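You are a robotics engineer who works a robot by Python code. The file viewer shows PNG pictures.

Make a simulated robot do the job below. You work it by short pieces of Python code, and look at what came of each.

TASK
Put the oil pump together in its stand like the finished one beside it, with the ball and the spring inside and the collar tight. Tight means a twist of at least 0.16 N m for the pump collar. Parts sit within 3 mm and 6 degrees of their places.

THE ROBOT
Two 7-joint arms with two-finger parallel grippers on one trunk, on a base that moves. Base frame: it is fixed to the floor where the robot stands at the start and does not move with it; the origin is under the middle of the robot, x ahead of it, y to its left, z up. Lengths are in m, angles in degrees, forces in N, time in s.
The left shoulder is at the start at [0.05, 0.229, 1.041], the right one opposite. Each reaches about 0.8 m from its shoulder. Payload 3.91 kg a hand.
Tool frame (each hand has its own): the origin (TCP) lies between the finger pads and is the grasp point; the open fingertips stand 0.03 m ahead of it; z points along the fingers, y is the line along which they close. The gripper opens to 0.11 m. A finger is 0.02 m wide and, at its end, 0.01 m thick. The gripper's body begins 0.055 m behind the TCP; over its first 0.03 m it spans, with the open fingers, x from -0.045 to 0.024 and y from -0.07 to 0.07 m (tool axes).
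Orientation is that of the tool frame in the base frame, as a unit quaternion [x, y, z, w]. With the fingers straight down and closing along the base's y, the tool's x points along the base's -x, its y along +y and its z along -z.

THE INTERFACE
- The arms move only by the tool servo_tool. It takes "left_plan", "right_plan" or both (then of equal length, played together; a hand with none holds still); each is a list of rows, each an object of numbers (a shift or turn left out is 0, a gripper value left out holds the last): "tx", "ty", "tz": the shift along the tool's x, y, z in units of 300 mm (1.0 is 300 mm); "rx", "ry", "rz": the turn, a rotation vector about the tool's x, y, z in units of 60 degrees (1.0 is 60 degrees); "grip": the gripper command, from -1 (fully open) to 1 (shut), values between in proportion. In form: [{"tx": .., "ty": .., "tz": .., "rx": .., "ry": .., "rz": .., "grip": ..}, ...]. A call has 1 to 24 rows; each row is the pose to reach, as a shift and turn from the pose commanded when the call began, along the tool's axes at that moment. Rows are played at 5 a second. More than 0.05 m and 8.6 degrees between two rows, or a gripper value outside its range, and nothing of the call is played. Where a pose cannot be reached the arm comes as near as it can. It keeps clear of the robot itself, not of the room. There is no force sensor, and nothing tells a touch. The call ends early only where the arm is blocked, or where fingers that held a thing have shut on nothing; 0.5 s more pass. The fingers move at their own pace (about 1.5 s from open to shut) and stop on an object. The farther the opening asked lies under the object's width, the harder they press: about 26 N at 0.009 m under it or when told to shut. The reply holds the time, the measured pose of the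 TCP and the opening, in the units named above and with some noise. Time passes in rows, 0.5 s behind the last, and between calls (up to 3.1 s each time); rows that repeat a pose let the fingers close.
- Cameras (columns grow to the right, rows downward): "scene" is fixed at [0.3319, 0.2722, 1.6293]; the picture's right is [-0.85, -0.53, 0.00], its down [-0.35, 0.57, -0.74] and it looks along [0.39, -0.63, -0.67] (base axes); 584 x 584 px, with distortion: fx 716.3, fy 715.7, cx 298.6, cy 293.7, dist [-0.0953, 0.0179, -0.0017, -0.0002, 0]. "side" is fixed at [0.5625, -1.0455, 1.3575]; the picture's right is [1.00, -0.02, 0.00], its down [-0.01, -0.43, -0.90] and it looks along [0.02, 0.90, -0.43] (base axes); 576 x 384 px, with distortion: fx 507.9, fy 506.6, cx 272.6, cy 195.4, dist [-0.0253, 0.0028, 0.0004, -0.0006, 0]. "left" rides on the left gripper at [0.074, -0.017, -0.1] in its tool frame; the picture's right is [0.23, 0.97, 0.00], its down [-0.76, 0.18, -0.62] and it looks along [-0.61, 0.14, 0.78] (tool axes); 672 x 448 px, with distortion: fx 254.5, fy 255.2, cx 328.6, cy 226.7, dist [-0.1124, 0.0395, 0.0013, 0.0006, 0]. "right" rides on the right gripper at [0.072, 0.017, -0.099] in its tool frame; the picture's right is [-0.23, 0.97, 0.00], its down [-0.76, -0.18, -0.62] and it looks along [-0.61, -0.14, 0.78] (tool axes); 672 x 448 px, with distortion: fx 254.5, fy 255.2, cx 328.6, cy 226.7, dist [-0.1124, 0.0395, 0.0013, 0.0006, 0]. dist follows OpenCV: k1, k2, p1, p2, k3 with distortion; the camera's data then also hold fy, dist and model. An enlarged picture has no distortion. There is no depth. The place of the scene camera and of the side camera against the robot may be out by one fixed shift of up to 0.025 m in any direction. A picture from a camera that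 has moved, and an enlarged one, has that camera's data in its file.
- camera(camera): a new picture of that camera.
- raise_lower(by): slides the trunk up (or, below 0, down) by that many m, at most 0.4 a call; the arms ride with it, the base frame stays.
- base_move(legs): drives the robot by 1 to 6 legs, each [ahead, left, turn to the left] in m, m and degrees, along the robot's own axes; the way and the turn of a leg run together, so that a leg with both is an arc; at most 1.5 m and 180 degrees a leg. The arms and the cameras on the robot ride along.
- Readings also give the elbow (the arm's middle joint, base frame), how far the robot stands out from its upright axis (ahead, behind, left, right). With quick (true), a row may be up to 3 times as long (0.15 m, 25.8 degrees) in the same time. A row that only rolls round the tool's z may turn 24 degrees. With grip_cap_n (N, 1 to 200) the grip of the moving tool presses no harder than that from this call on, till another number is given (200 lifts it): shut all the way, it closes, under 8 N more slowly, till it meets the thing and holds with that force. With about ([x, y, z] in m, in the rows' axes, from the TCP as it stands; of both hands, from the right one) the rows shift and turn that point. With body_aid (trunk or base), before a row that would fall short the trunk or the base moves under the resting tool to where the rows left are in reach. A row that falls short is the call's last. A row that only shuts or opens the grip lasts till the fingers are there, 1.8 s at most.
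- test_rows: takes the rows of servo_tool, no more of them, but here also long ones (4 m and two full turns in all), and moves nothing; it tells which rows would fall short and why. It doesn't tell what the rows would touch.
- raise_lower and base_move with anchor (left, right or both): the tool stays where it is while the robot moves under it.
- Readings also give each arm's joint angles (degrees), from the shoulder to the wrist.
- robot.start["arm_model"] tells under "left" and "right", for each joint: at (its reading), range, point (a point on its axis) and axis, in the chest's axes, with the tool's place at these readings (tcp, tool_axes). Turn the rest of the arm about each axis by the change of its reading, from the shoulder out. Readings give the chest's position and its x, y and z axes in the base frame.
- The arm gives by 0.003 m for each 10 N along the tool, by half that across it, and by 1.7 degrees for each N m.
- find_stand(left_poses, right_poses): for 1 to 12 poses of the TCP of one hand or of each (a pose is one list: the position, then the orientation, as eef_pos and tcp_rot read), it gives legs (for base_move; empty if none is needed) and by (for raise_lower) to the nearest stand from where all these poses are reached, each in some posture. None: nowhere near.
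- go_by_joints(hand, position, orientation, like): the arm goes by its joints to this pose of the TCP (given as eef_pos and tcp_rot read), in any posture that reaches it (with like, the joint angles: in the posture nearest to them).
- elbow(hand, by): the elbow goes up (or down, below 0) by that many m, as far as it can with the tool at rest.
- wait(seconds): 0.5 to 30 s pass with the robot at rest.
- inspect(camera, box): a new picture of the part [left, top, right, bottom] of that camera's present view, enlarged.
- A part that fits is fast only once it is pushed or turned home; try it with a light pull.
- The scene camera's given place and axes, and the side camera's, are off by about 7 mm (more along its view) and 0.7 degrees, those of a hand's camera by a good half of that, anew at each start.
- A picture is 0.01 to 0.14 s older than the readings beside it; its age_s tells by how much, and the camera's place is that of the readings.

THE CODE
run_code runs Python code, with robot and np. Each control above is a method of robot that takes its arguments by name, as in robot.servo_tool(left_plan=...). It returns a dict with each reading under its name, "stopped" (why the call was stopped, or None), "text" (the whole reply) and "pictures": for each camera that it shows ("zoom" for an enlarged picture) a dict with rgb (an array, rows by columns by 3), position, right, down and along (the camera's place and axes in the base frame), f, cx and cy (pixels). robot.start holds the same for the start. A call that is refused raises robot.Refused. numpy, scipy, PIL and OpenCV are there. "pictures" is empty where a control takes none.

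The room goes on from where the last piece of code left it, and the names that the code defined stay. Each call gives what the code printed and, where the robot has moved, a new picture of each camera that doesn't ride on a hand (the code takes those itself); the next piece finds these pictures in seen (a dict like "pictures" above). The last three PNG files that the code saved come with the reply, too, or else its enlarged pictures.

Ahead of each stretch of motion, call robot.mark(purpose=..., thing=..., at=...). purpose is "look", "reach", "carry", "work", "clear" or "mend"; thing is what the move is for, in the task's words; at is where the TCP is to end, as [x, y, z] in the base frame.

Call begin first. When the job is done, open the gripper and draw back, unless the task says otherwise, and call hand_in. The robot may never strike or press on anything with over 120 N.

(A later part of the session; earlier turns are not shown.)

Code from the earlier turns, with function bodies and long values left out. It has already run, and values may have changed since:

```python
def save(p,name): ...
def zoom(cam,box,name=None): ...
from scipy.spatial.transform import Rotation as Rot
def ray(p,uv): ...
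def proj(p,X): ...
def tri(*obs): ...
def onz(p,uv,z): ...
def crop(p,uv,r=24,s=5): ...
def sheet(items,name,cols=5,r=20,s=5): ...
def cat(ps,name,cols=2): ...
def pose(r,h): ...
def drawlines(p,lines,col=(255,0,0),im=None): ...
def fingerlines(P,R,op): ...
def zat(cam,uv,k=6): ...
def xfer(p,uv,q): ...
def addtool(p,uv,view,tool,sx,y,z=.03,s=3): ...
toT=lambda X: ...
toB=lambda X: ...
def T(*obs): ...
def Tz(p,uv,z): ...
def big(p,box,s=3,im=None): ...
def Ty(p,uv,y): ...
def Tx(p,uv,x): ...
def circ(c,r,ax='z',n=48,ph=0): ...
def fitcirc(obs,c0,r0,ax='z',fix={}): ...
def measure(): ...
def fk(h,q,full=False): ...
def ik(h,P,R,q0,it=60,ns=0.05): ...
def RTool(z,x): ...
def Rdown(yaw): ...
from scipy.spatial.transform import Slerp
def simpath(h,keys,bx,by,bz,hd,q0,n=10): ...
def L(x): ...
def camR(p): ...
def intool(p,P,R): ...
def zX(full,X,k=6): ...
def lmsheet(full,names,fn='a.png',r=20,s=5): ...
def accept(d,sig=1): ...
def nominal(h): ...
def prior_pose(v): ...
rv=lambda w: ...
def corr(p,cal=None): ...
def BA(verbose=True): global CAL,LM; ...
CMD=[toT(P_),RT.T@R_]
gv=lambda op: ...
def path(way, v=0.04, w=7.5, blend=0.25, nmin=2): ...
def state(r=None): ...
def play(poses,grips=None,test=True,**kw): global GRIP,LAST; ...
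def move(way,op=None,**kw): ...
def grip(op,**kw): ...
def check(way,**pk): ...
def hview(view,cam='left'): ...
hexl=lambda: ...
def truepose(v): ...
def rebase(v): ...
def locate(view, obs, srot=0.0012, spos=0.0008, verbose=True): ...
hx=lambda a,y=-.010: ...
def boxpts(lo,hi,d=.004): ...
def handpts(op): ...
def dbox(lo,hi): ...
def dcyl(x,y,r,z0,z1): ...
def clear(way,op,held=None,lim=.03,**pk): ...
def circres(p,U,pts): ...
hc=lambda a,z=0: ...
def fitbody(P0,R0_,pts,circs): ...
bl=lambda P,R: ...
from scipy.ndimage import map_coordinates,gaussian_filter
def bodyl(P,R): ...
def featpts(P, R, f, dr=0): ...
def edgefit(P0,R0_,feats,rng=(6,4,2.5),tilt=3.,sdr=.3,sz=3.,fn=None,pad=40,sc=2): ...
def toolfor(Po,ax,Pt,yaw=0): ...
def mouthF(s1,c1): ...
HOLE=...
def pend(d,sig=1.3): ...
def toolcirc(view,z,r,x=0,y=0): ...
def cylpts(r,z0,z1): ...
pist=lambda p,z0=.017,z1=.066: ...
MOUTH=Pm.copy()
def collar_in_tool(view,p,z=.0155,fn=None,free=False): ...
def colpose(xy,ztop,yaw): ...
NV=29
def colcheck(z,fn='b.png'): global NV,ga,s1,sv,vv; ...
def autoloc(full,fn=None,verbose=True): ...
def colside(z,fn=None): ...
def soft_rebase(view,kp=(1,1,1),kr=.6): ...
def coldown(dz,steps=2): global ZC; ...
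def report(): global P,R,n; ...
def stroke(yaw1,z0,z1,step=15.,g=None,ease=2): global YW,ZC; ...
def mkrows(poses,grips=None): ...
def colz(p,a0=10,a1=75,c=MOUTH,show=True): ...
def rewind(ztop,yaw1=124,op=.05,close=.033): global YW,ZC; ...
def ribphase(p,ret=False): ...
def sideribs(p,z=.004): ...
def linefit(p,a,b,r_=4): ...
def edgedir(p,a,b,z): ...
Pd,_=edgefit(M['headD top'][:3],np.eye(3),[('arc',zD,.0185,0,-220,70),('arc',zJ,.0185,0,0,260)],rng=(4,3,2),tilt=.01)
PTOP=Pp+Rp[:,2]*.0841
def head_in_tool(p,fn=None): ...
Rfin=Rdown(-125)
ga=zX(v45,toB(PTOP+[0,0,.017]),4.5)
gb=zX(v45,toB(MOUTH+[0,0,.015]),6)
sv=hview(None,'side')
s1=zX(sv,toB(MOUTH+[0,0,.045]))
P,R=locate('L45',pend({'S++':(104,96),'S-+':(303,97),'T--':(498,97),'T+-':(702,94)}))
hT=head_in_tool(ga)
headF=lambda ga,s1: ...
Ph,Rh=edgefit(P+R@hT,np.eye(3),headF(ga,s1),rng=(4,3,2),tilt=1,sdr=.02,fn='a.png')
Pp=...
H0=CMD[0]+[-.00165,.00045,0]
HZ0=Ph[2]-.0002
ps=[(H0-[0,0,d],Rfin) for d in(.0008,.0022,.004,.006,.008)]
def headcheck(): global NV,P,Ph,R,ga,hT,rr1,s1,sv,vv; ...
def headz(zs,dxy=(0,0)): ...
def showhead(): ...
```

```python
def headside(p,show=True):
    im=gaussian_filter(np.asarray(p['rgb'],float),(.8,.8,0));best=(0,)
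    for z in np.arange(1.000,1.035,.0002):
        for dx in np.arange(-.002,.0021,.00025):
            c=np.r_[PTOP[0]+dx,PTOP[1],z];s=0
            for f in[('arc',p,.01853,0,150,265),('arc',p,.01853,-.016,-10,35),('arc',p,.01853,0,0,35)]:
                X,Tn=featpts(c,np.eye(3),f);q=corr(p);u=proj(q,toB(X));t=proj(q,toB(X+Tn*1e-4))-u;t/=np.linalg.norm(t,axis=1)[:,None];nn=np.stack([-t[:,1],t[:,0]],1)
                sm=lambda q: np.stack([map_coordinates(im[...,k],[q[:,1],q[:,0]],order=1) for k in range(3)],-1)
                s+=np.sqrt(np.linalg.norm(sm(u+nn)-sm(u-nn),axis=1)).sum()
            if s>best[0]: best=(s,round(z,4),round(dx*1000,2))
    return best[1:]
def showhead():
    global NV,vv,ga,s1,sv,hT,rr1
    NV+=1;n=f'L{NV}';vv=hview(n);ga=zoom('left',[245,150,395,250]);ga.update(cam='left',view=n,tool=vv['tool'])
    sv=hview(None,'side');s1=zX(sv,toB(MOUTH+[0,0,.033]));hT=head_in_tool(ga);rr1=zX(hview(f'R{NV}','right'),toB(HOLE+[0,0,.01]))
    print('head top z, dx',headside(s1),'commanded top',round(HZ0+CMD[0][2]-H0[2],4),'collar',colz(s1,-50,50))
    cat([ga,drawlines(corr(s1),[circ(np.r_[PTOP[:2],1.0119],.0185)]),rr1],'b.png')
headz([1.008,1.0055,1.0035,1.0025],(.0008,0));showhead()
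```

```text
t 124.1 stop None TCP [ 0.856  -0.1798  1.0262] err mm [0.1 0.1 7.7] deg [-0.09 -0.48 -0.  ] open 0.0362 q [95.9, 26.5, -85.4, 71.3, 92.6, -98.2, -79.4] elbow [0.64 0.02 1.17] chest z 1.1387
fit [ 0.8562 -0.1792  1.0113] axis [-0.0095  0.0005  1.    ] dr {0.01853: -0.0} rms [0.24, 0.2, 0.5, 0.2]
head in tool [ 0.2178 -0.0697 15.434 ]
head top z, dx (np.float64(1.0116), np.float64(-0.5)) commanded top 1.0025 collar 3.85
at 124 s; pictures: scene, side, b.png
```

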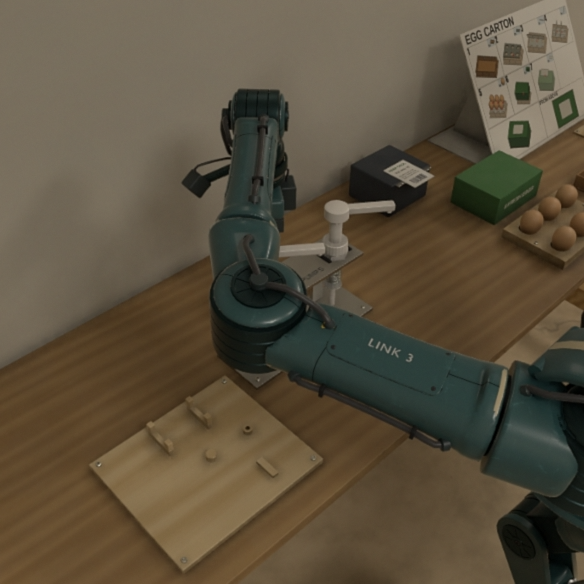

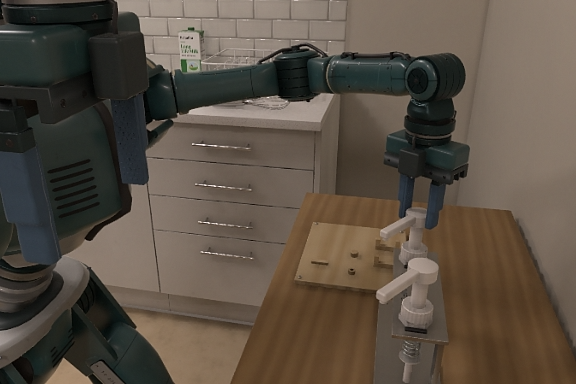

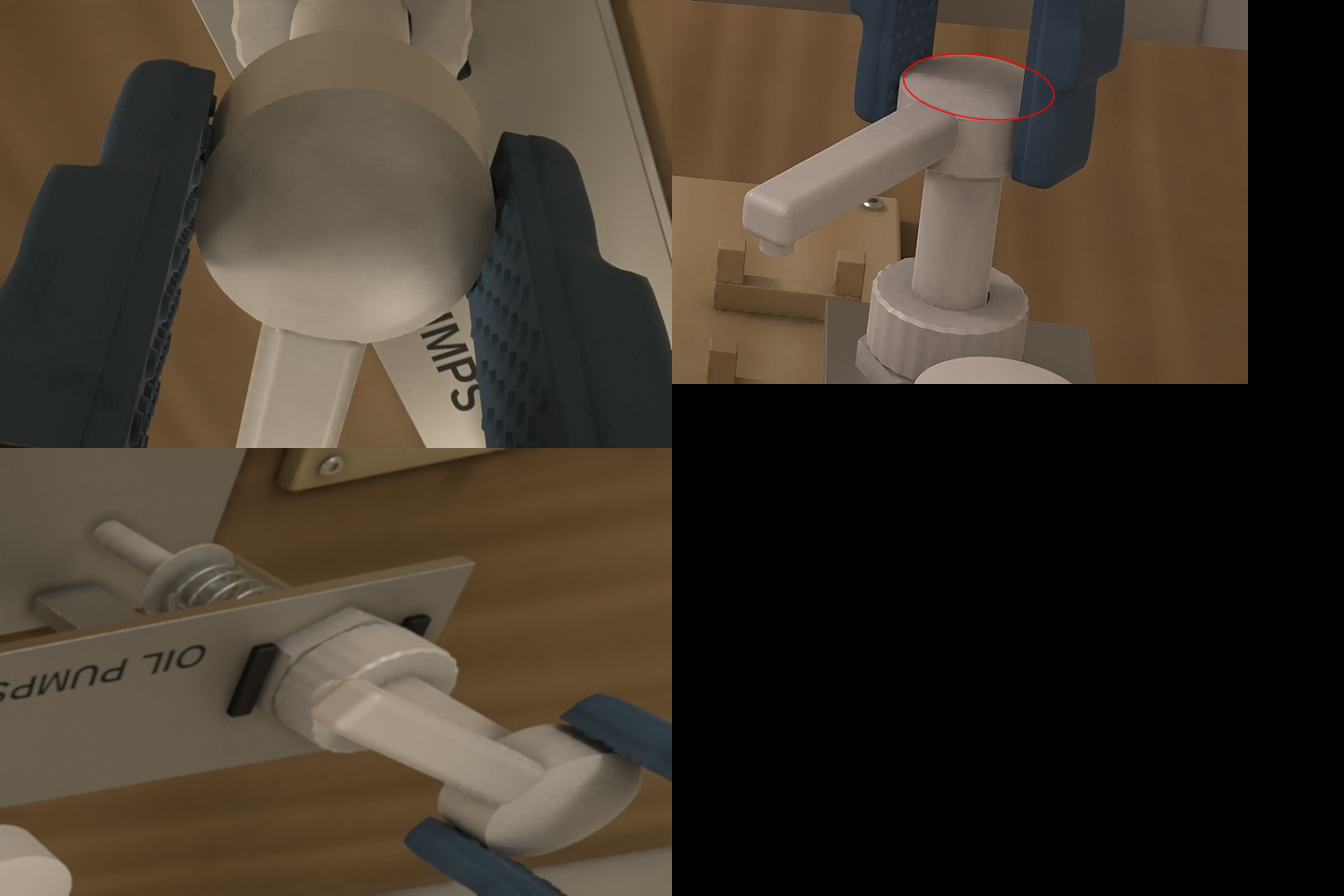

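```python
headz([1.0005,.999],(.0003,0));showhead()
```

```text
t 124.6 stop None TCP [ 0.856  -0.1797  1.0262] err mm [-0.2  0.2 11.2] deg [-0.18 -0.54 -0.  ] open 0.0362 q [95.9, 26.6, -85.3, 71.3, 92.6, -98.1, -79.5] elbow [0.63 0.02 1.17] chest z 1.1389
fit [ 0.8563 -0.1791  1.0112] axis [-0.0107  0.0022  0.9999] dr {0.01853: -0.0} rms [0.19, 0.2, 0.45, 0.2]
head in tool [ 0.2181 -0.0701 15.43  ]
head top z, dx (np.float64(1.0116), np.float64(-0.75)) commanded top 0.999 collar 3.85
at 125 s; pictures: scene, side, b.png
```

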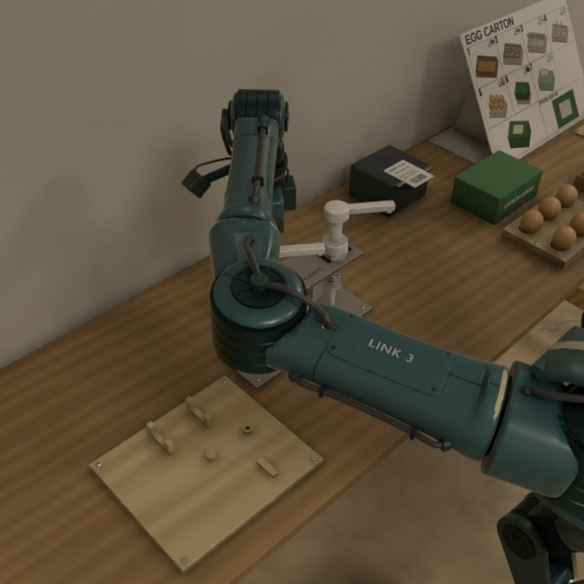

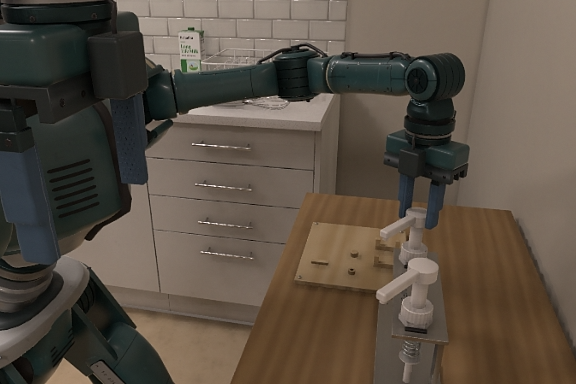

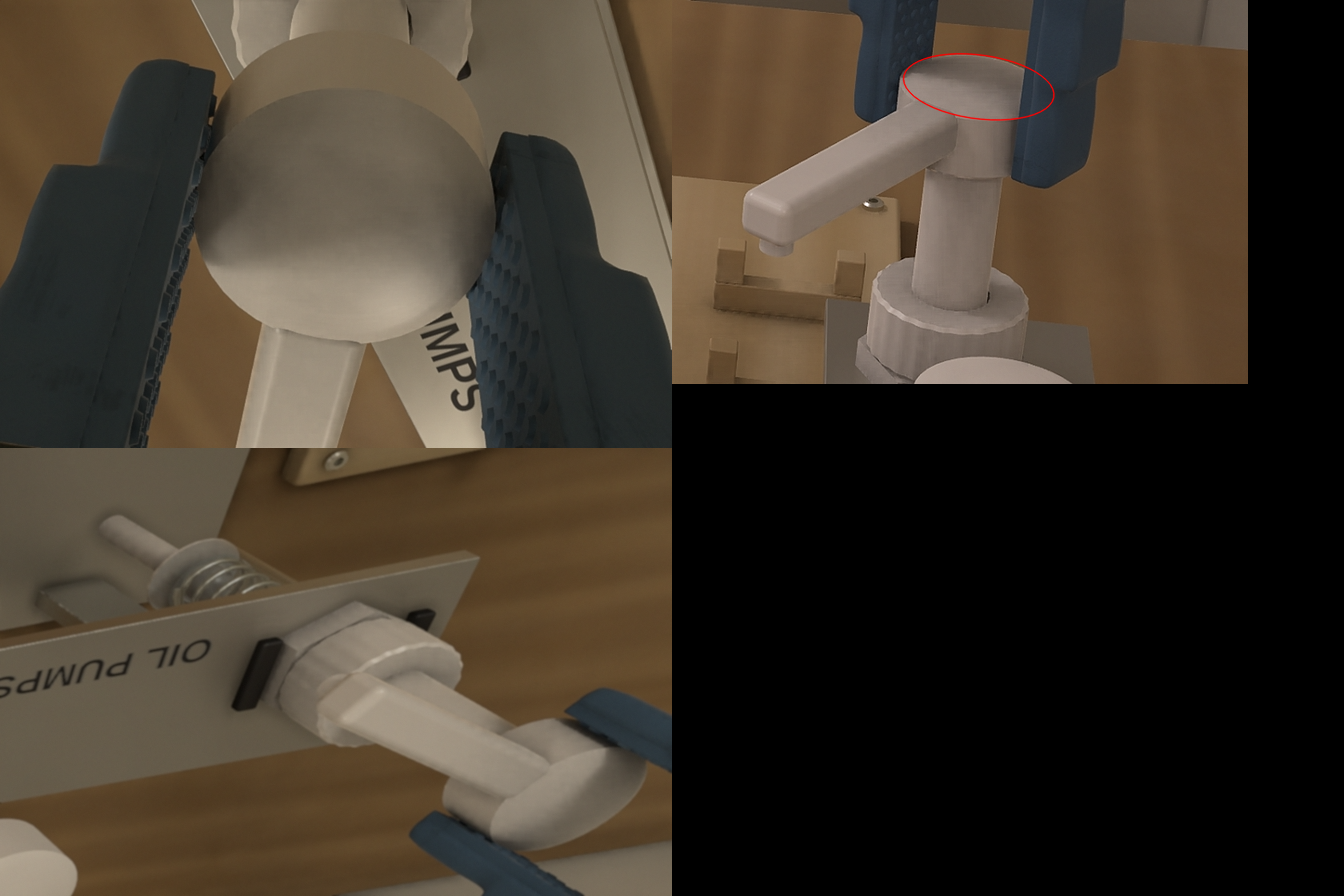

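```python
headz([1.004,1.010,1.013,1.0142],(-.0005,0));showhead()
```

```text
t 125.7 stop None TCP [ 0.8552 -0.1787  1.0297] err mm [-0.5  1.1 -0.5] deg [-0.13  0.19 -0.  ] open 0.0362 q [96.2, 26.2, -85.0, 70.6, 92.8, -99.2, -79.7] elbow [0.63 0.01 1.17] chest z 1.1382
fit [ 0.8557 -0.1791  1.0142] axis [ 0.0031 -0.0005  1.    ] dr {0.01853: -0.0} rms [0.2, 0.26, 0.16, 0.1]
head in tool [ 0.1639 -0.0604 15.5171]
head top z, dx (np.float64(1.015), np.float64(-0.25)) commanded top 1.0142 collar 4.3
at 126 s; pictures: scene, side, b.png
```

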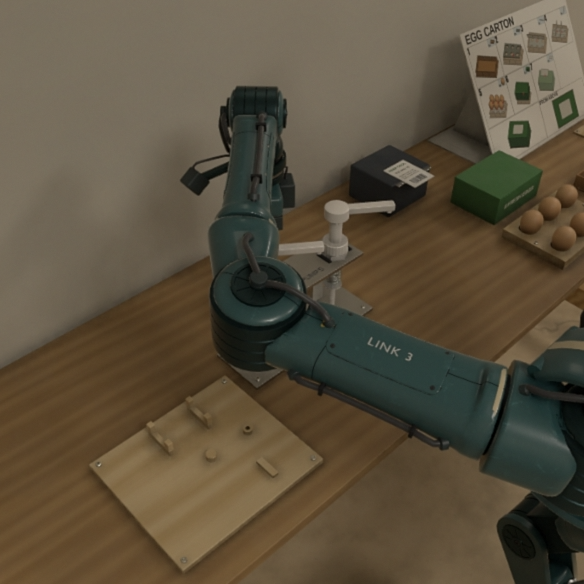

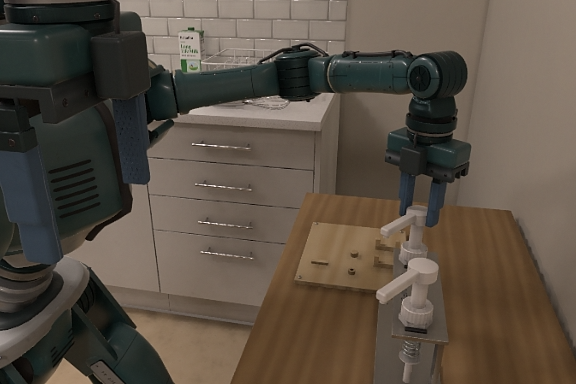

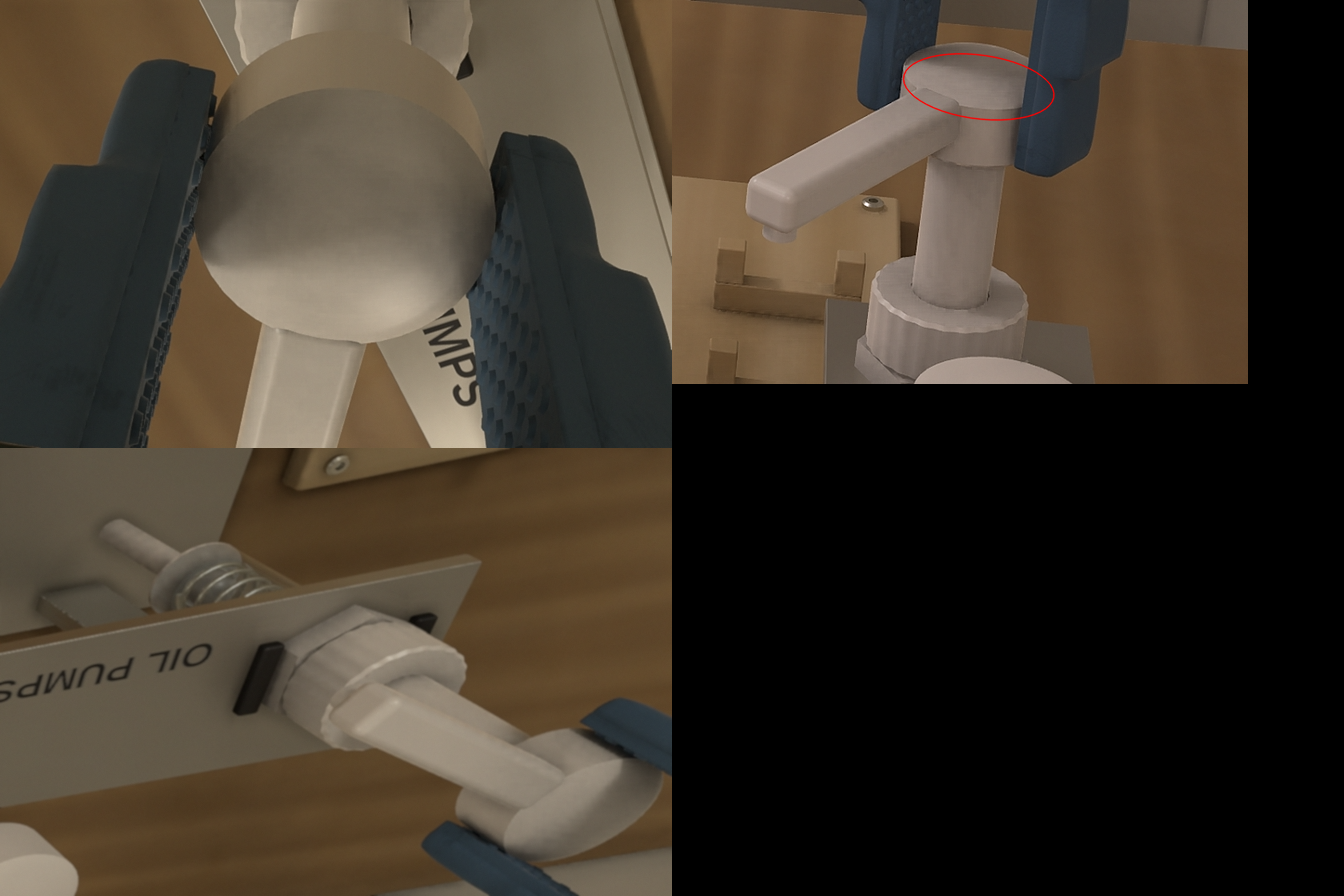

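```python
headz([1.0165,1.0185]);showhead()
```

```text
t 126.5 stop None TCP [ 0.8551 -0.1778  1.0339] err mm [-0.6  2.  -0.6] deg [-0.06  0.09 -0.  ] open 0.0362 q [96.6, 26.1, -84.8, 70.5, 92.9, -99.6, -79.7] elbow [0.63 0.02 1.17] chest z 1.1383
fit [ 0.8557 -0.1789  1.0183] axis [ 0.0018 -0.0025  1.    ] dr {0.01853: -0.0} rms [0.15, 0.14, 0.13, 0.17]
head in tool [ 0.1747 -0.0849 15.4975]
head top z, dx (np.float64(1.0196), np.float64(-0.25)) commanded top 1.0185 collar 4.1
at 127 s; pictures: scene, side, b.png
```

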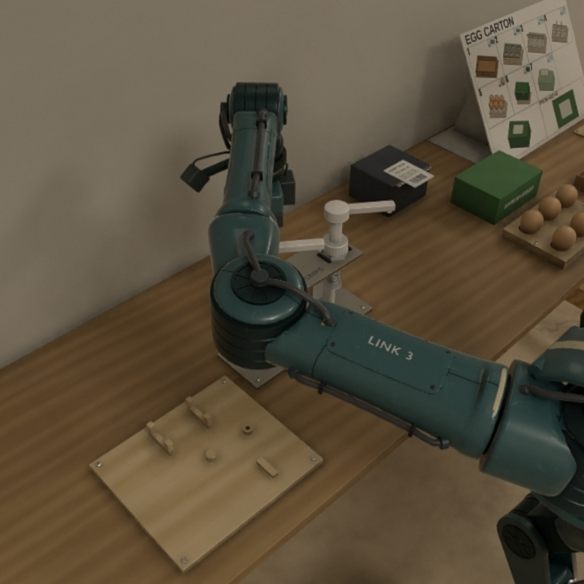

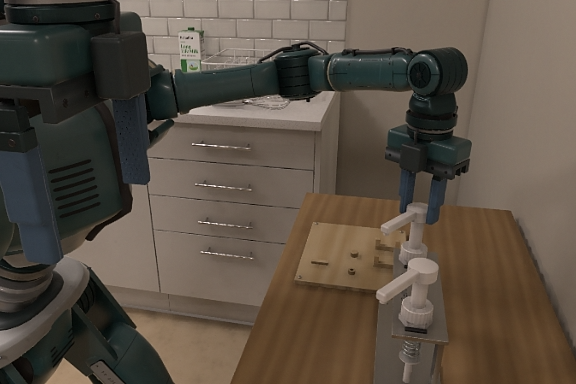

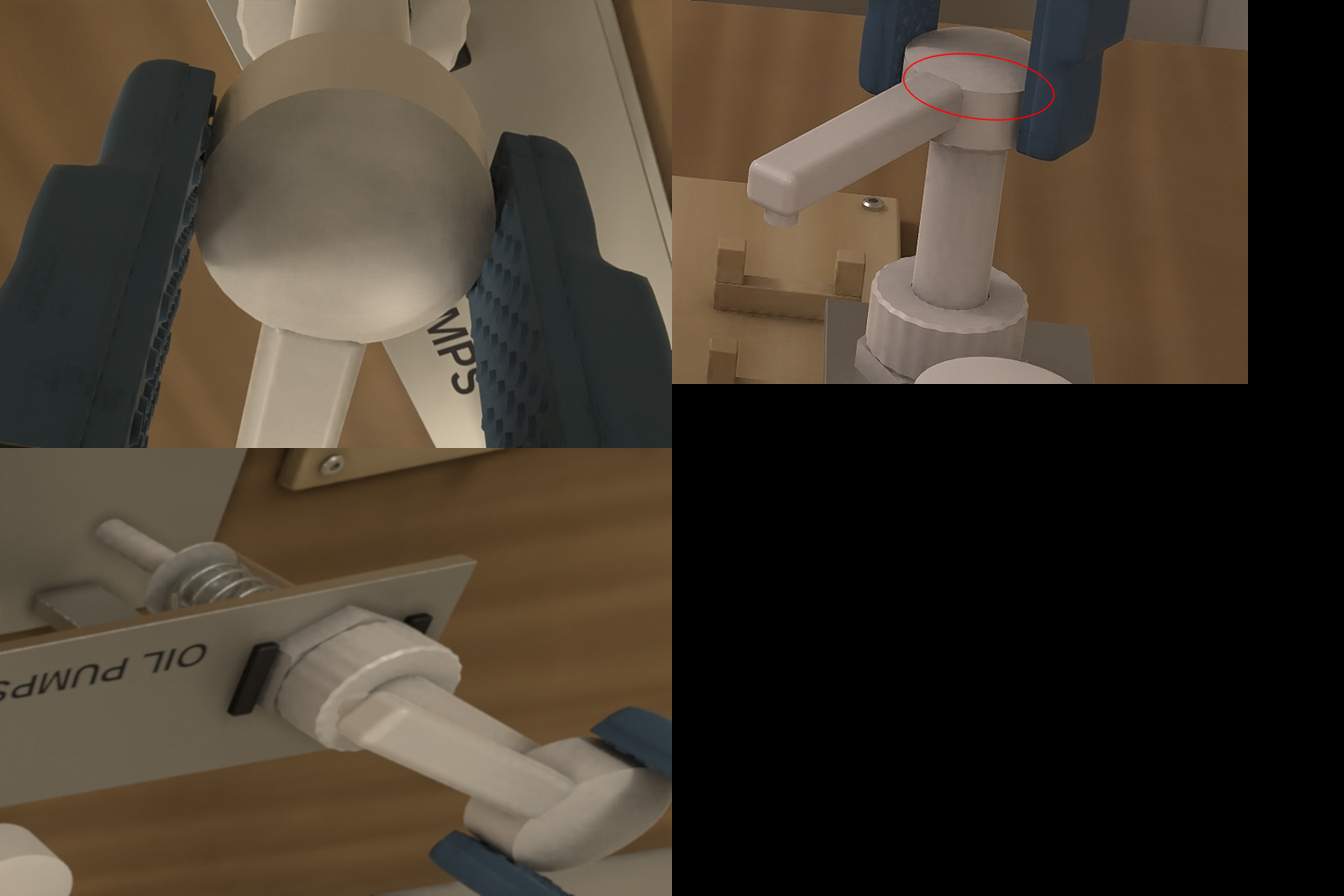

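```python
headz([1.016,1.012,1.0098],(.0002,-.0002))
P0=H0+[0,0,1.0108-HZ0];Pend=np.array([.76,-.02,1.12])
robot.mark(purpose='clear',thing='pump head',at=L(toB(Pend)))
keep=CMD[0].copy();CMD[0]=P0;ps=path([(P0+[0,0,.07],Rfin),(Pend,Rfin)],v=.03);CMD[0]=keep
ps=[(P0,Rfin),(P0,Rfin)]+ps
play(ps,[gv(.045),gv(.055)]+[-1.]*(len(ps)-2))
sv=hview(None,'side');cv=hview(None,'scene');NV+=1;rvw=hview(f'R{NV}','right')
s1=zX(sv,toB(MOUTH+[0,0,.033]));s2=zX(sv,toB(MOUTH+[0,-.075,.01]),3);c1=zX(cv,toB(MOUTH+[0,-.06,-.02]),3);rr1=zX(rvw,toB(HOLE+[0,-.07,.01]),4)
print('head',headside(s1),'collar',colz(s1,-50,50))
cat([drawlines(corr(s1),[circ(np.r_[HOLE[:2],1.0119],.0185)]),s2,c1,rr1],'b.png')
```

```text
t 127.4 stop None TCP [ 0.8569 -0.1789  1.0274] err mm [1.  1.1 1.6] deg [-0.06  0.09 -0.  ] open 0.0362 q [95.8, 26.2, -84.9, 70.6, 92.5, -98.9, -79.8] elbow [0.64 0.02 1.17] chest z 1.1384
t 130.5 stop None TCP [ 0.7605 -0.0173  1.1196] err mm [ 0.5  2.7 -0.4] deg [-0.06  0.09 -0.  ] open 0.1096 q [112.5, 55.6, -89.8, 91.6, 103.9, -108.2, -86.4] elbow [0.53 0.14 1.21] chest z 1.138
head (np.float64(1.0114), np.float64(-0.75)) collar 4.2
at 131 s; pictures: scene, side, b.png
```

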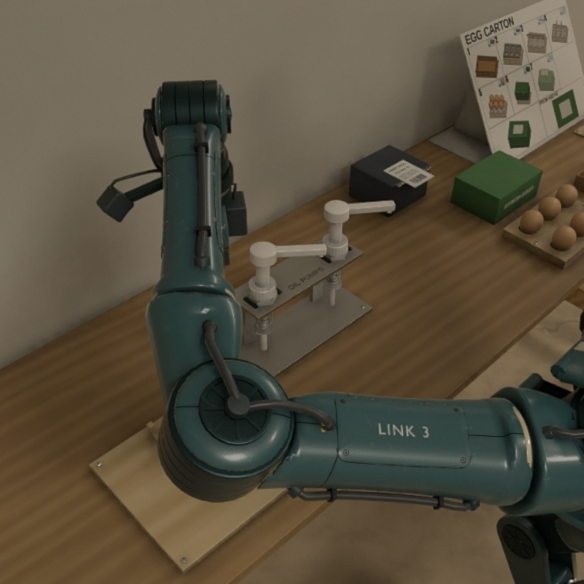

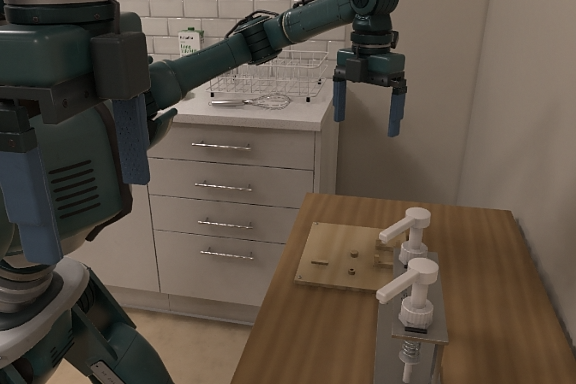

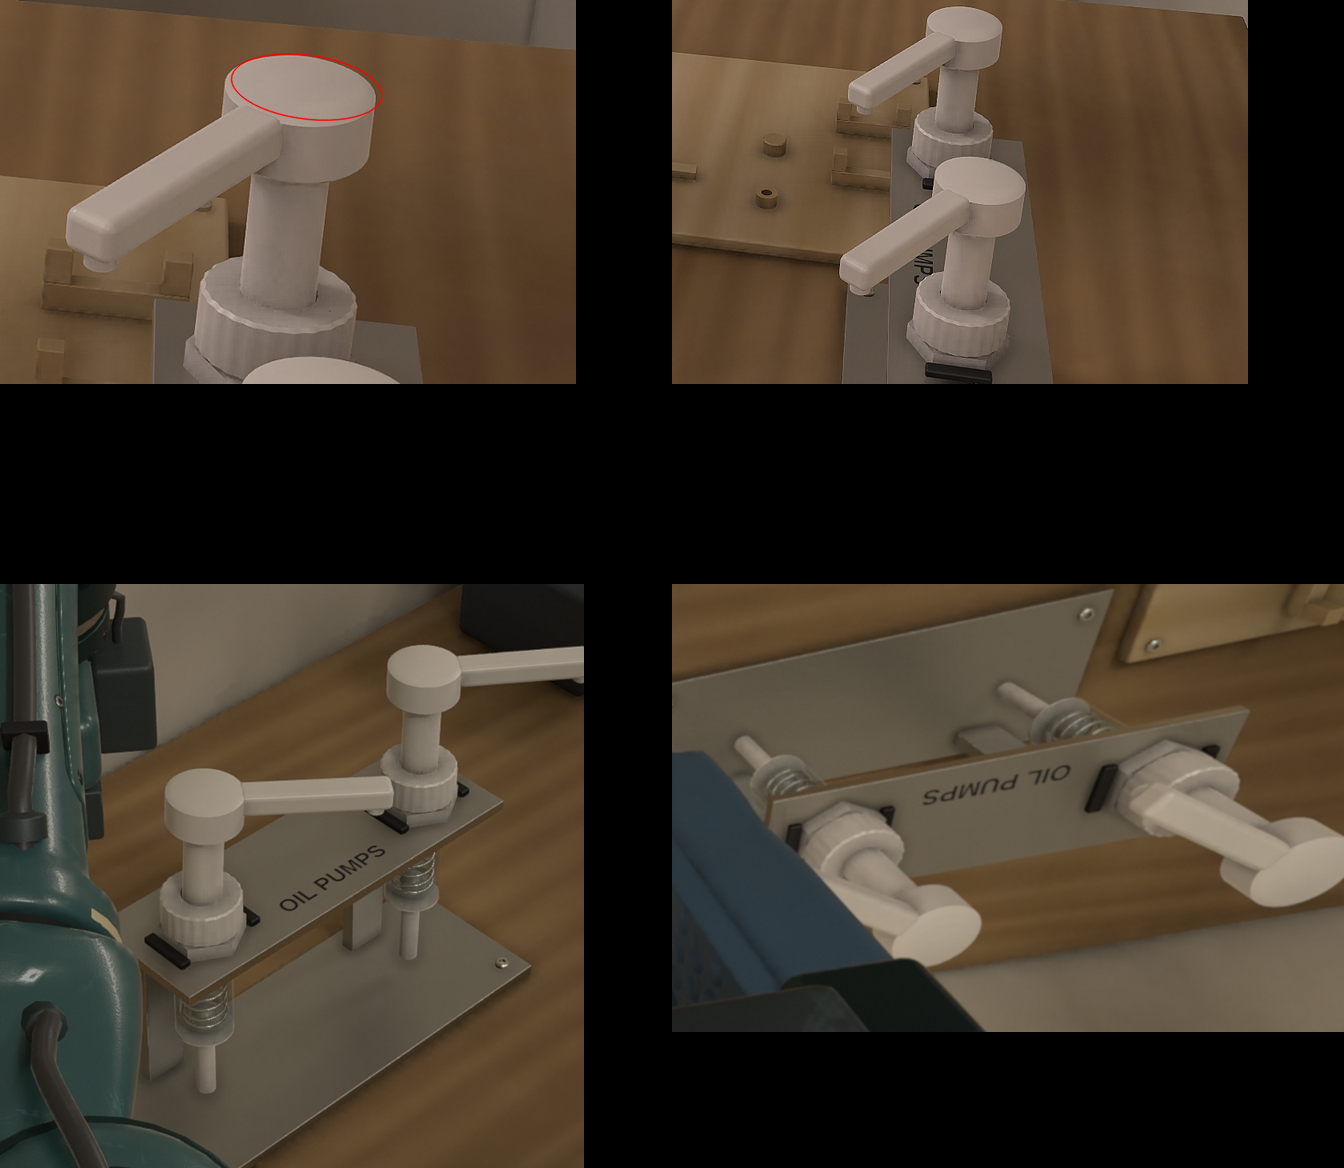

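```python
c2=zX(cv,toB(MOUTH+[-.02,-.025,.03]),5);c3=zX(cv,toB(HOLE-[0,0,.04]))
Ph,Rh=edgefit(np.r_[HOLE[:2]-[.0015,.001],1.0116],np.eye(3),[('arc',c2,.01853,0,-220,70),('arc',s1,.01853,0,0,260),('arc',c2,.01853,-.016,-70,60),('arc',s1,.01853,-.016,-10,70),('cyl',s1,.00968,-.055,-.03,(1,-1)),('cyl',c2,.00968,-.055,-.034,(1,-1))],rng=(6,4,2),sdr=.05,fn='a.png')
print('head vs place mm',(Ph-np.r_[HOLE[:2],Pd[2]])*1000,'dist',np.linalg.norm(Ph-np.r_[HOLE[:2],Pd[2]])*1000,'tilt',np.degrees(np.arccos(Rh[2,2])))
Pb,Rb=edgefit(HOLE,np.eye(3),[('cyl',c3,.005,-.104,-.08,(1,-1)),('arc',c3,.005,-.107,-90,90),('arc',c3,.0153,-.0625,-85,85),('arc',c3,.0197,.0258,-80,80),('arc',s1,.0197,.0258,-80,80)],rng=(4,3,2),sdr=.1,tilt=.5)
print('body vs place mm',(Pb-HOLE)*1000,'head vs body axis',(Ph-Pb-Rb[:,2]*(Pd[2]-HOLE[2]))*1000)
def sp(p,off,z):
    d=np.array([np.cos(np.radians(-125)),np.sin(np.radians(-125)),0]);nn=np.array([-d[1],d[0],0])
    u=proj(corr(p),toB([Ph+Rh@(d*l+nn*off+[0,0,z]) for l in(.028,.075)]));a,b=linefit(p,*u,r_=7)
    return np.cross(ray(corr(p),a)[1],ray(corr(p),b)[1])
d=toT(np.cross(sp(c2,.007,-.001),sp(s1,-.007,-.001)));d/=np.linalg.norm(d)*np.sign(-d[1]);print('spout',np.degrees(np.arctan2(d[1],d[0])),np.degrees(np.arcsin(d[2])))
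cat([c2,c3],'b.png')
```

```text
fit [ 0.8551 -0.1825  1.0117] axis [-0.0206 -0.0405  0.999 ] dr {0.00968: 0.0, 0.01853: 0.03} rms [0.05, 0.17, 0.19, 0.23, 0.15, 0.17]
head vs place mm [-1.6506 -2.4131 -0.1967] dist 2.9302625892550456 tilt 2.604138038181838
fit [ 0.8568 -0.1799  0.9246] axis [-0.0029  0.0025  1.    ] dr {0.005: -0.0, 0.0153: -0.1, 0.0197: 0.09} rms [0.14, 0.13, 0.11, 0.39, 0.19]
body vs place mm [ 0.0552  0.2557 -0.428 ] head vs body axis [-1.4544 -2.8896  0.2319]
spout -125.16927507214825 -2.710155073488971
at 131 s; pictures: a.png, b.png
```

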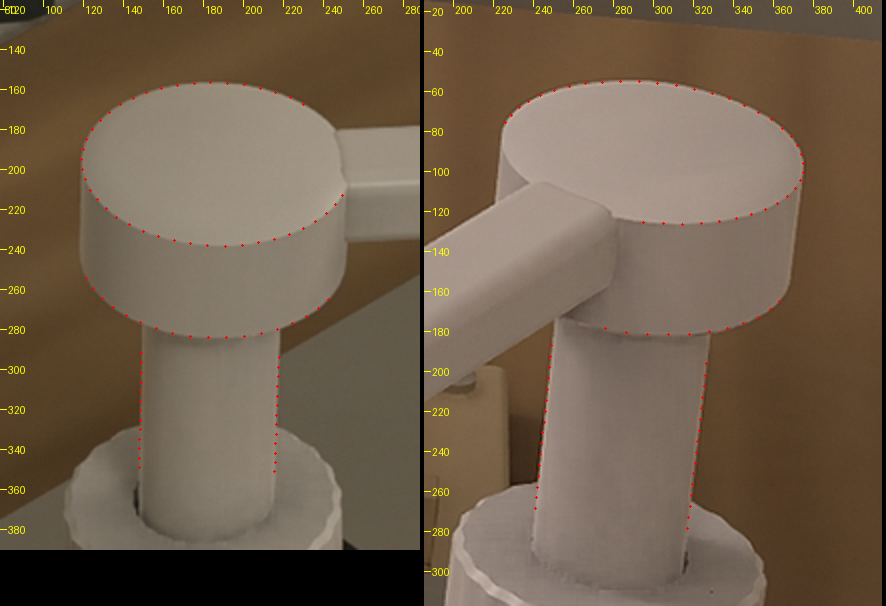

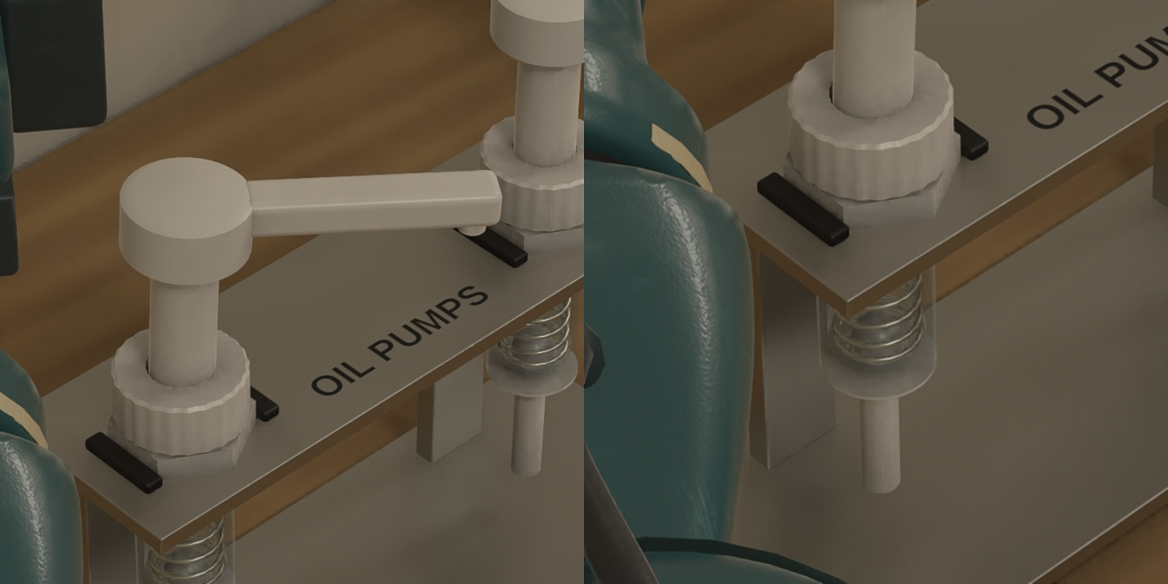

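```python
HP,HR=Ph.copy(),Rh.copy()
CMD[0]=CMD[0]+[.0005,.0008,0]
Pg=HP+[0,0,.0155]
robot.mark(purpose='mend',thing='pump head',at=L(toB(Pg)))
move([(Pg+[0,0,.06],Rfin),(Pg,Rfin)],op=.052,v=.026)
NV+=1;vv=hview(f'L{NV}');ga=zoom('left',[245,150,395,250]);ga.update(cam='left',view=vv['view'],tool=vv['tool'])
hT=head_in_tool(ga,'b.png');lmsheet(vv,['S++','S-+','T--','T+-'],r=50,s=2)
```

```text
t 133.4 stop None TCP [ 0.8548 -0.1813  1.0264] err mm [-0.3  1.2 -0.8] deg [-0.06  0.09 -0.  ] open 0.0526 q [100.9, 26.1, -93.7, 70.8, 99.0, -94.2, -79.8] elbow [0.63 0.02 1.19] chest z 1.1378
fit [ 0.8547 -0.1825  1.0114] axis [-0.0011 -0.0261  0.9997] dr {0.01853: -0.0} rms [0.79, 0.17, 0.42, 0.24]
head in tool [-1.115   0.0121 14.5754]
at 133 s; pictures: scene, side, b.png, a.png
```

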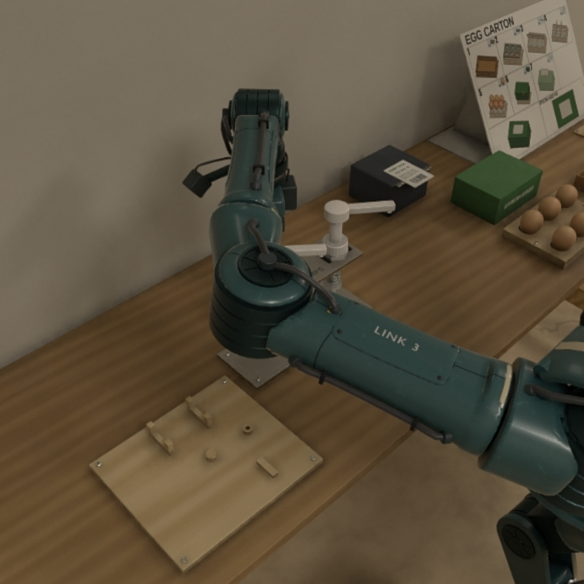

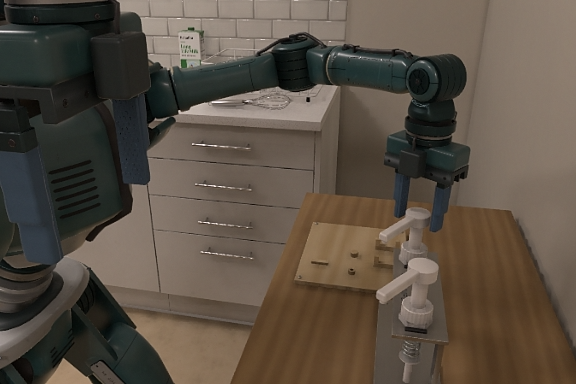

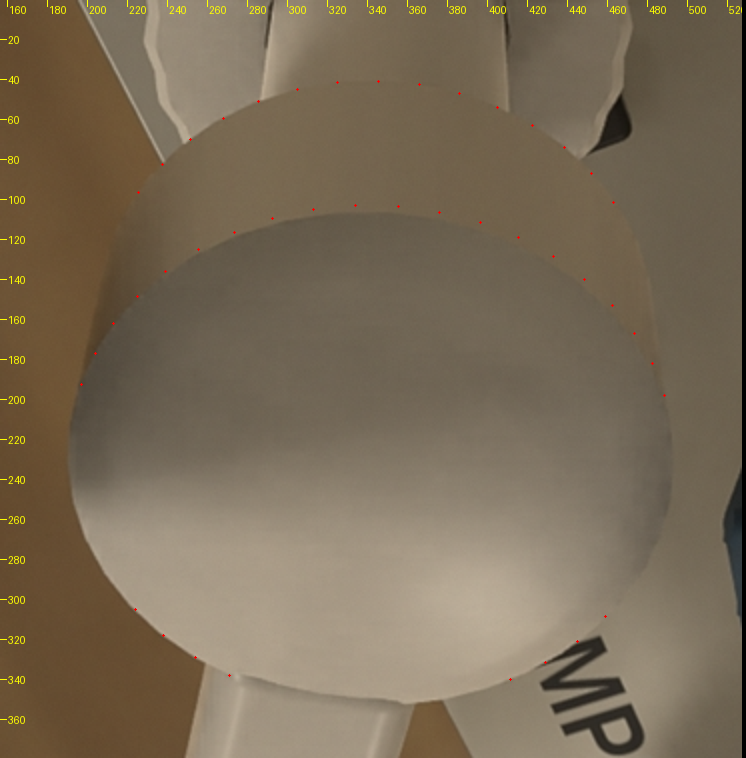

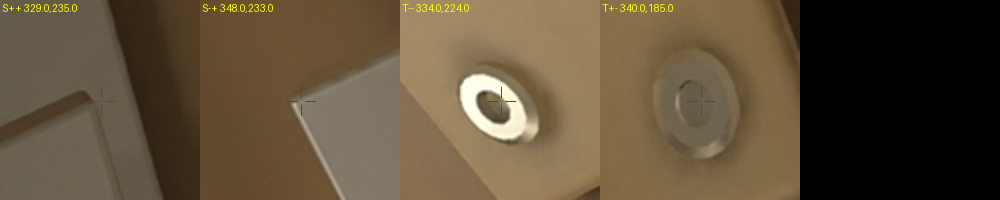

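```python
sd=np.array([np.cos(np.radians(-125)),np.sin(np.radians(-125)),0])
tgt=np.r_[HOLE[:2],1.0113]+sd*.0006
A=(CMD[0].copy(),CMD[1].copy());B=toolfor(HP,HR[:,2],tgt);sl=Slerp([0,1],Rot.from_matrix([A[1],B[1]]))
mid=lambda t,dz:(A[0]+(B[0]-A[0])*t+[0,0,dz],sl(t).as_matrix())
ps=[A,A,mid(.1,.0018),mid(.55,.002),mid(1,.0016),mid(1,0)]
robot.mark(purpose='mend',thing='pump head',at=L(toB(B[0])))
play(ps,[1.]*len(ps))
NV+=1;vv=hview(f'L{NV}');ga=zoom('left',[245,135,410,245]);ga.update(cam='left',view=vv['view'],tool=vv['tool'])
sv=hview(None,'side');s1=zX(sv,toB(MOUTH+[0,0,.033]))
cat([ga,drawlines(corr(s1),[circ(tgt,.0185)])],'b.png');lmsheet(vv,['S++','S-+','T--','T+-'],r=50,s=2)
```

```text
t 135.3 stop None TCP [ 0.8564 -0.1787  1.0259] err mm [-0.3  1.2 -0.9] deg [-0.04 -0.16  0.  ] open 0.0358 q [100.2, 26.8, -92.6, 70.0, 100.3, -94.1, -81.1] elbow [0.63 0.02 1.19] chest z 1.1378
at 135 s; pictures: scene, side, b.png, a.png
```

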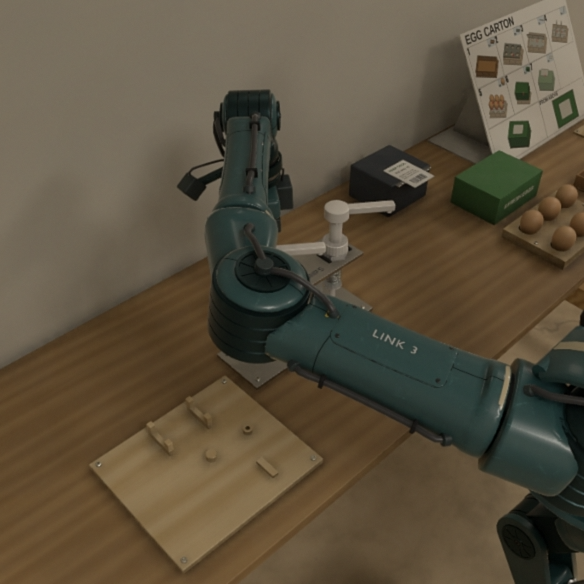

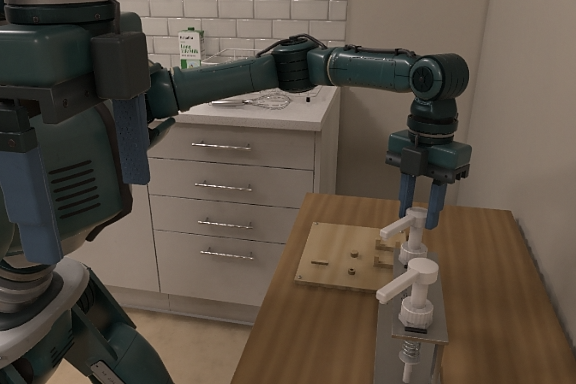

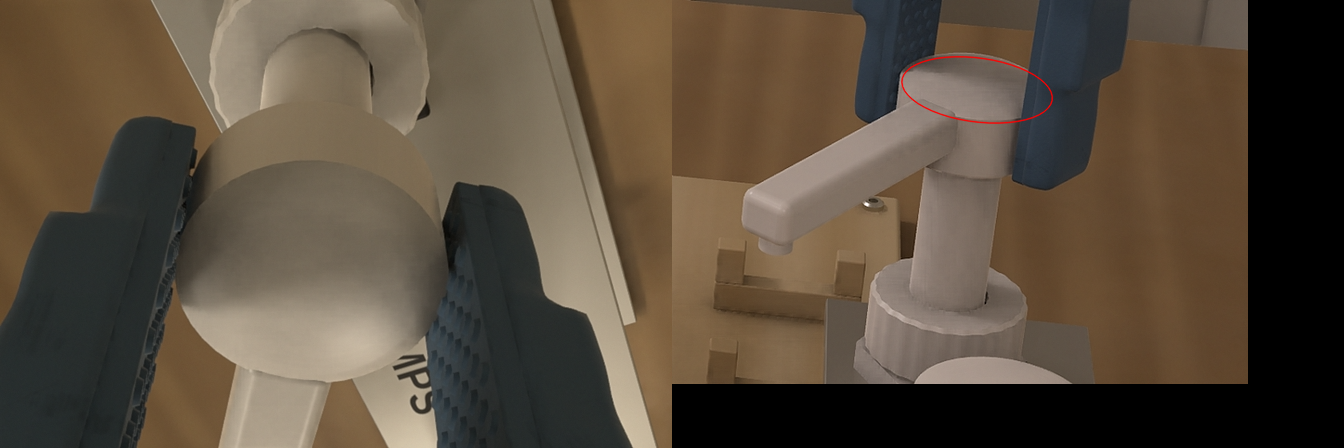

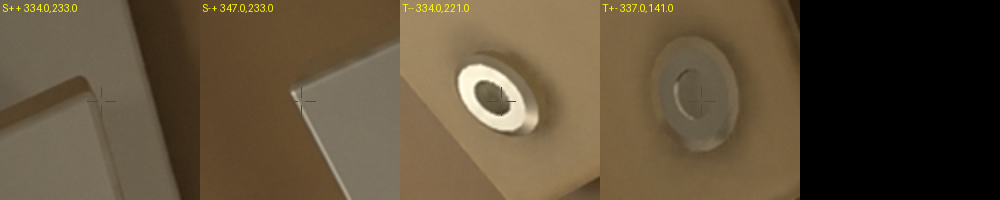

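```python
P,R=locate(vv['view'],pend({'S++':(90,87),'S-+':(291,92),'T--':(492.5,98),'T+-':(694,95)}))
def headfit(): 
    Ph,Rh=edgefit(tgt+[0,0,.0005],np.eye(3),headF(ga,s1)+[('cyl',s1,.00968,-.055,-.03,(1,-1)),('cyl',ga,.00968,-.052,-.044,(1,-1))],rng=(6,4,2),sdr=.03,fn='a.png')
    print('top',(Ph-np.r_[HOLE[:2],1.0119])*1000,'foot',(Ph-Rh[:,2]*.089-HOLE)[:2]*1000,'collar',colz(s1,-50,50));return Ph,Rh
Ph,Rh=headfit()
```

```text
L59 true [ 0.8565 -0.1796  1.0259] true-cmd [-0.16  0.34 -0.87] [ 0.   -0.15  0.01] res [ 0.3  1.   0.  -0.4  0.2 -0.2 -0.4 -0.5  0.1 -1.1  0.1  0.2 -0.4 -0.5]
fit [ 0.8558 -0.181   1.0122] axis [ 0.0004 -0.0102  0.9999] dr {0.00968: 0.0, 0.01853: -0.0} rms [0.09, 0.08, 0.4, 0.32, 0.44, 0.93, 0.03, 0.49]
top [-0.9759 -0.8687  0.3241] foot [-1.0157  0.0348] collar 3.55
at 135 s; pictures: a.png
```

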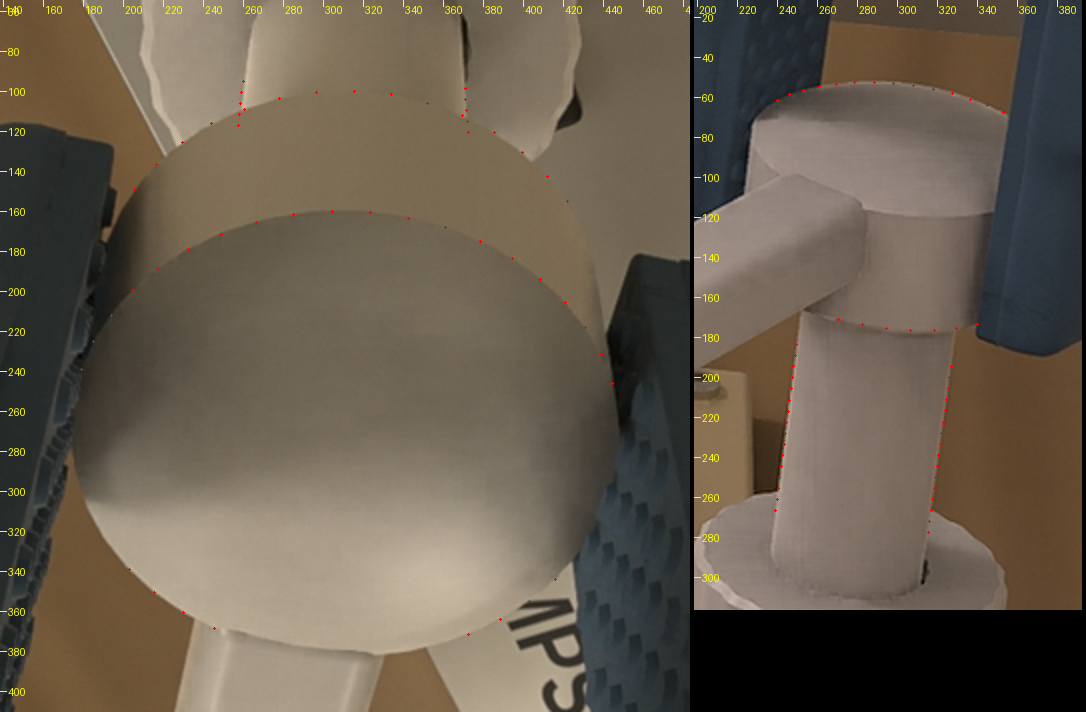

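```python
robot.mark(purpose='clear',thing='pump head',at=L(toB(Pend)))
A=(CMD[0].copy(),CMD[1].copy())
ps=[A,A]+path([(A[0]+[0,0,.07],Rfin),(Pend,Rfin)],v=.03)
play(ps,[gv(.045),gv(.055)]+[-1.]*(len(ps)-2))
def final():
    sv=hview(None,'side');cv=hview(None,'scene');s1=zX(sv,toB(MOUTH+[0,0,.033]));c2=zX(cv,toB(MOUTH+[-.02,-.025,.03]),5);c3=zX(cv,toB(HOLE-[0,0,.04]))
    global Ph,Rh
    Ph,Rh=edgefit(np.r_[HOLE[:2]-[.0012,.001],1.0118],np.eye(3),[('arc',c2,.01853,0,-220,70),('arc',s1,.01853,0,0,260),('arc',c2,.01853,-.016,-70,60),('arc',s1,.01853,-.016,-10,70),('cyl',s1,.00968,-.055,-.03,(1,-1)),('cyl',c2,.00968,-.055,-.034,(1,-1))],rng=(7,4,2),sdr=.05,fn='a.png')
    print('head vs place mm',(Ph-np.r_[HOLE[:2],Pd[2]])*1000,'dist',np.linalg.norm(Ph-np.r_[HOLE[:2],Pd[2]])*1000,'tilt',np.degrees(np.arccos(Rh[2,2])))
    Pb,Rb=edgefit(HOLE,np.eye(3),[('cyl',c3,.005,-.104,-.08,(1,-1)),('arc',c3,.005,-.107,-90,90),('arc',c3,.0153,-.0625,-85,85),('arc',c3,.0197,.0258,-80,80),('arc',s1,.0197,.0258,-80,80)],rng=(4,3,2),sdr=.1,tilt=.5)
    print('body vs place mm',(Pb-HOLE)*1000)
    d=toT(np.cross(sp(c2,.007,-.001),sp(s1,-.007,-.001)));d/=np.linalg.norm(d)*np.sign(-d[1]);print('spout',np.degrees(np.arctan2(d[1],d[0])),np.degrees(np.arcsin(d[2])))
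    cat([c2,c3],'b.png')
final()
```

```text
t 138.8 stop None TCP [ 0.7615 -0.0214  1.121 ] err mm [ 1.5 -1.4  1. ] deg [ 0.  0. -0.] open 0.1098 q [111.9, 55.2, -89.0, 91.4, 103.5, -108.5, -86.1] elbow [0.53 0.14 1.21] chest z 1.1389
fit [ 0.8555 -0.1813  1.0115] axis [-0.0031 -0.0108  0.9999] dr {0.00968: 0.0, 0.01853: 0.03} rms [0.15, 0.17, 0.02, 0.24, 0.19, 0.17]
head vs place mm [-1.2762 -1.1677 -0.4628] dist 1.7906486842762759 tilt 0.6407813699110814
fit [ 0.8564 -0.1808  0.9246] axis [-0.003   0.0029  1.    ] dr {0.005: -0.0, 0.0153: -0.1, 0.0197: 0.07} rms [0.03, 0.03, 0.2, 0.39, 0.11]
body vs place mm [-0.3566 -0.6856 -0.4423]
spout -125.09366809913851 -0.6216010930960241
at 139 s; pictures: scene, side, a.png, b.png
```

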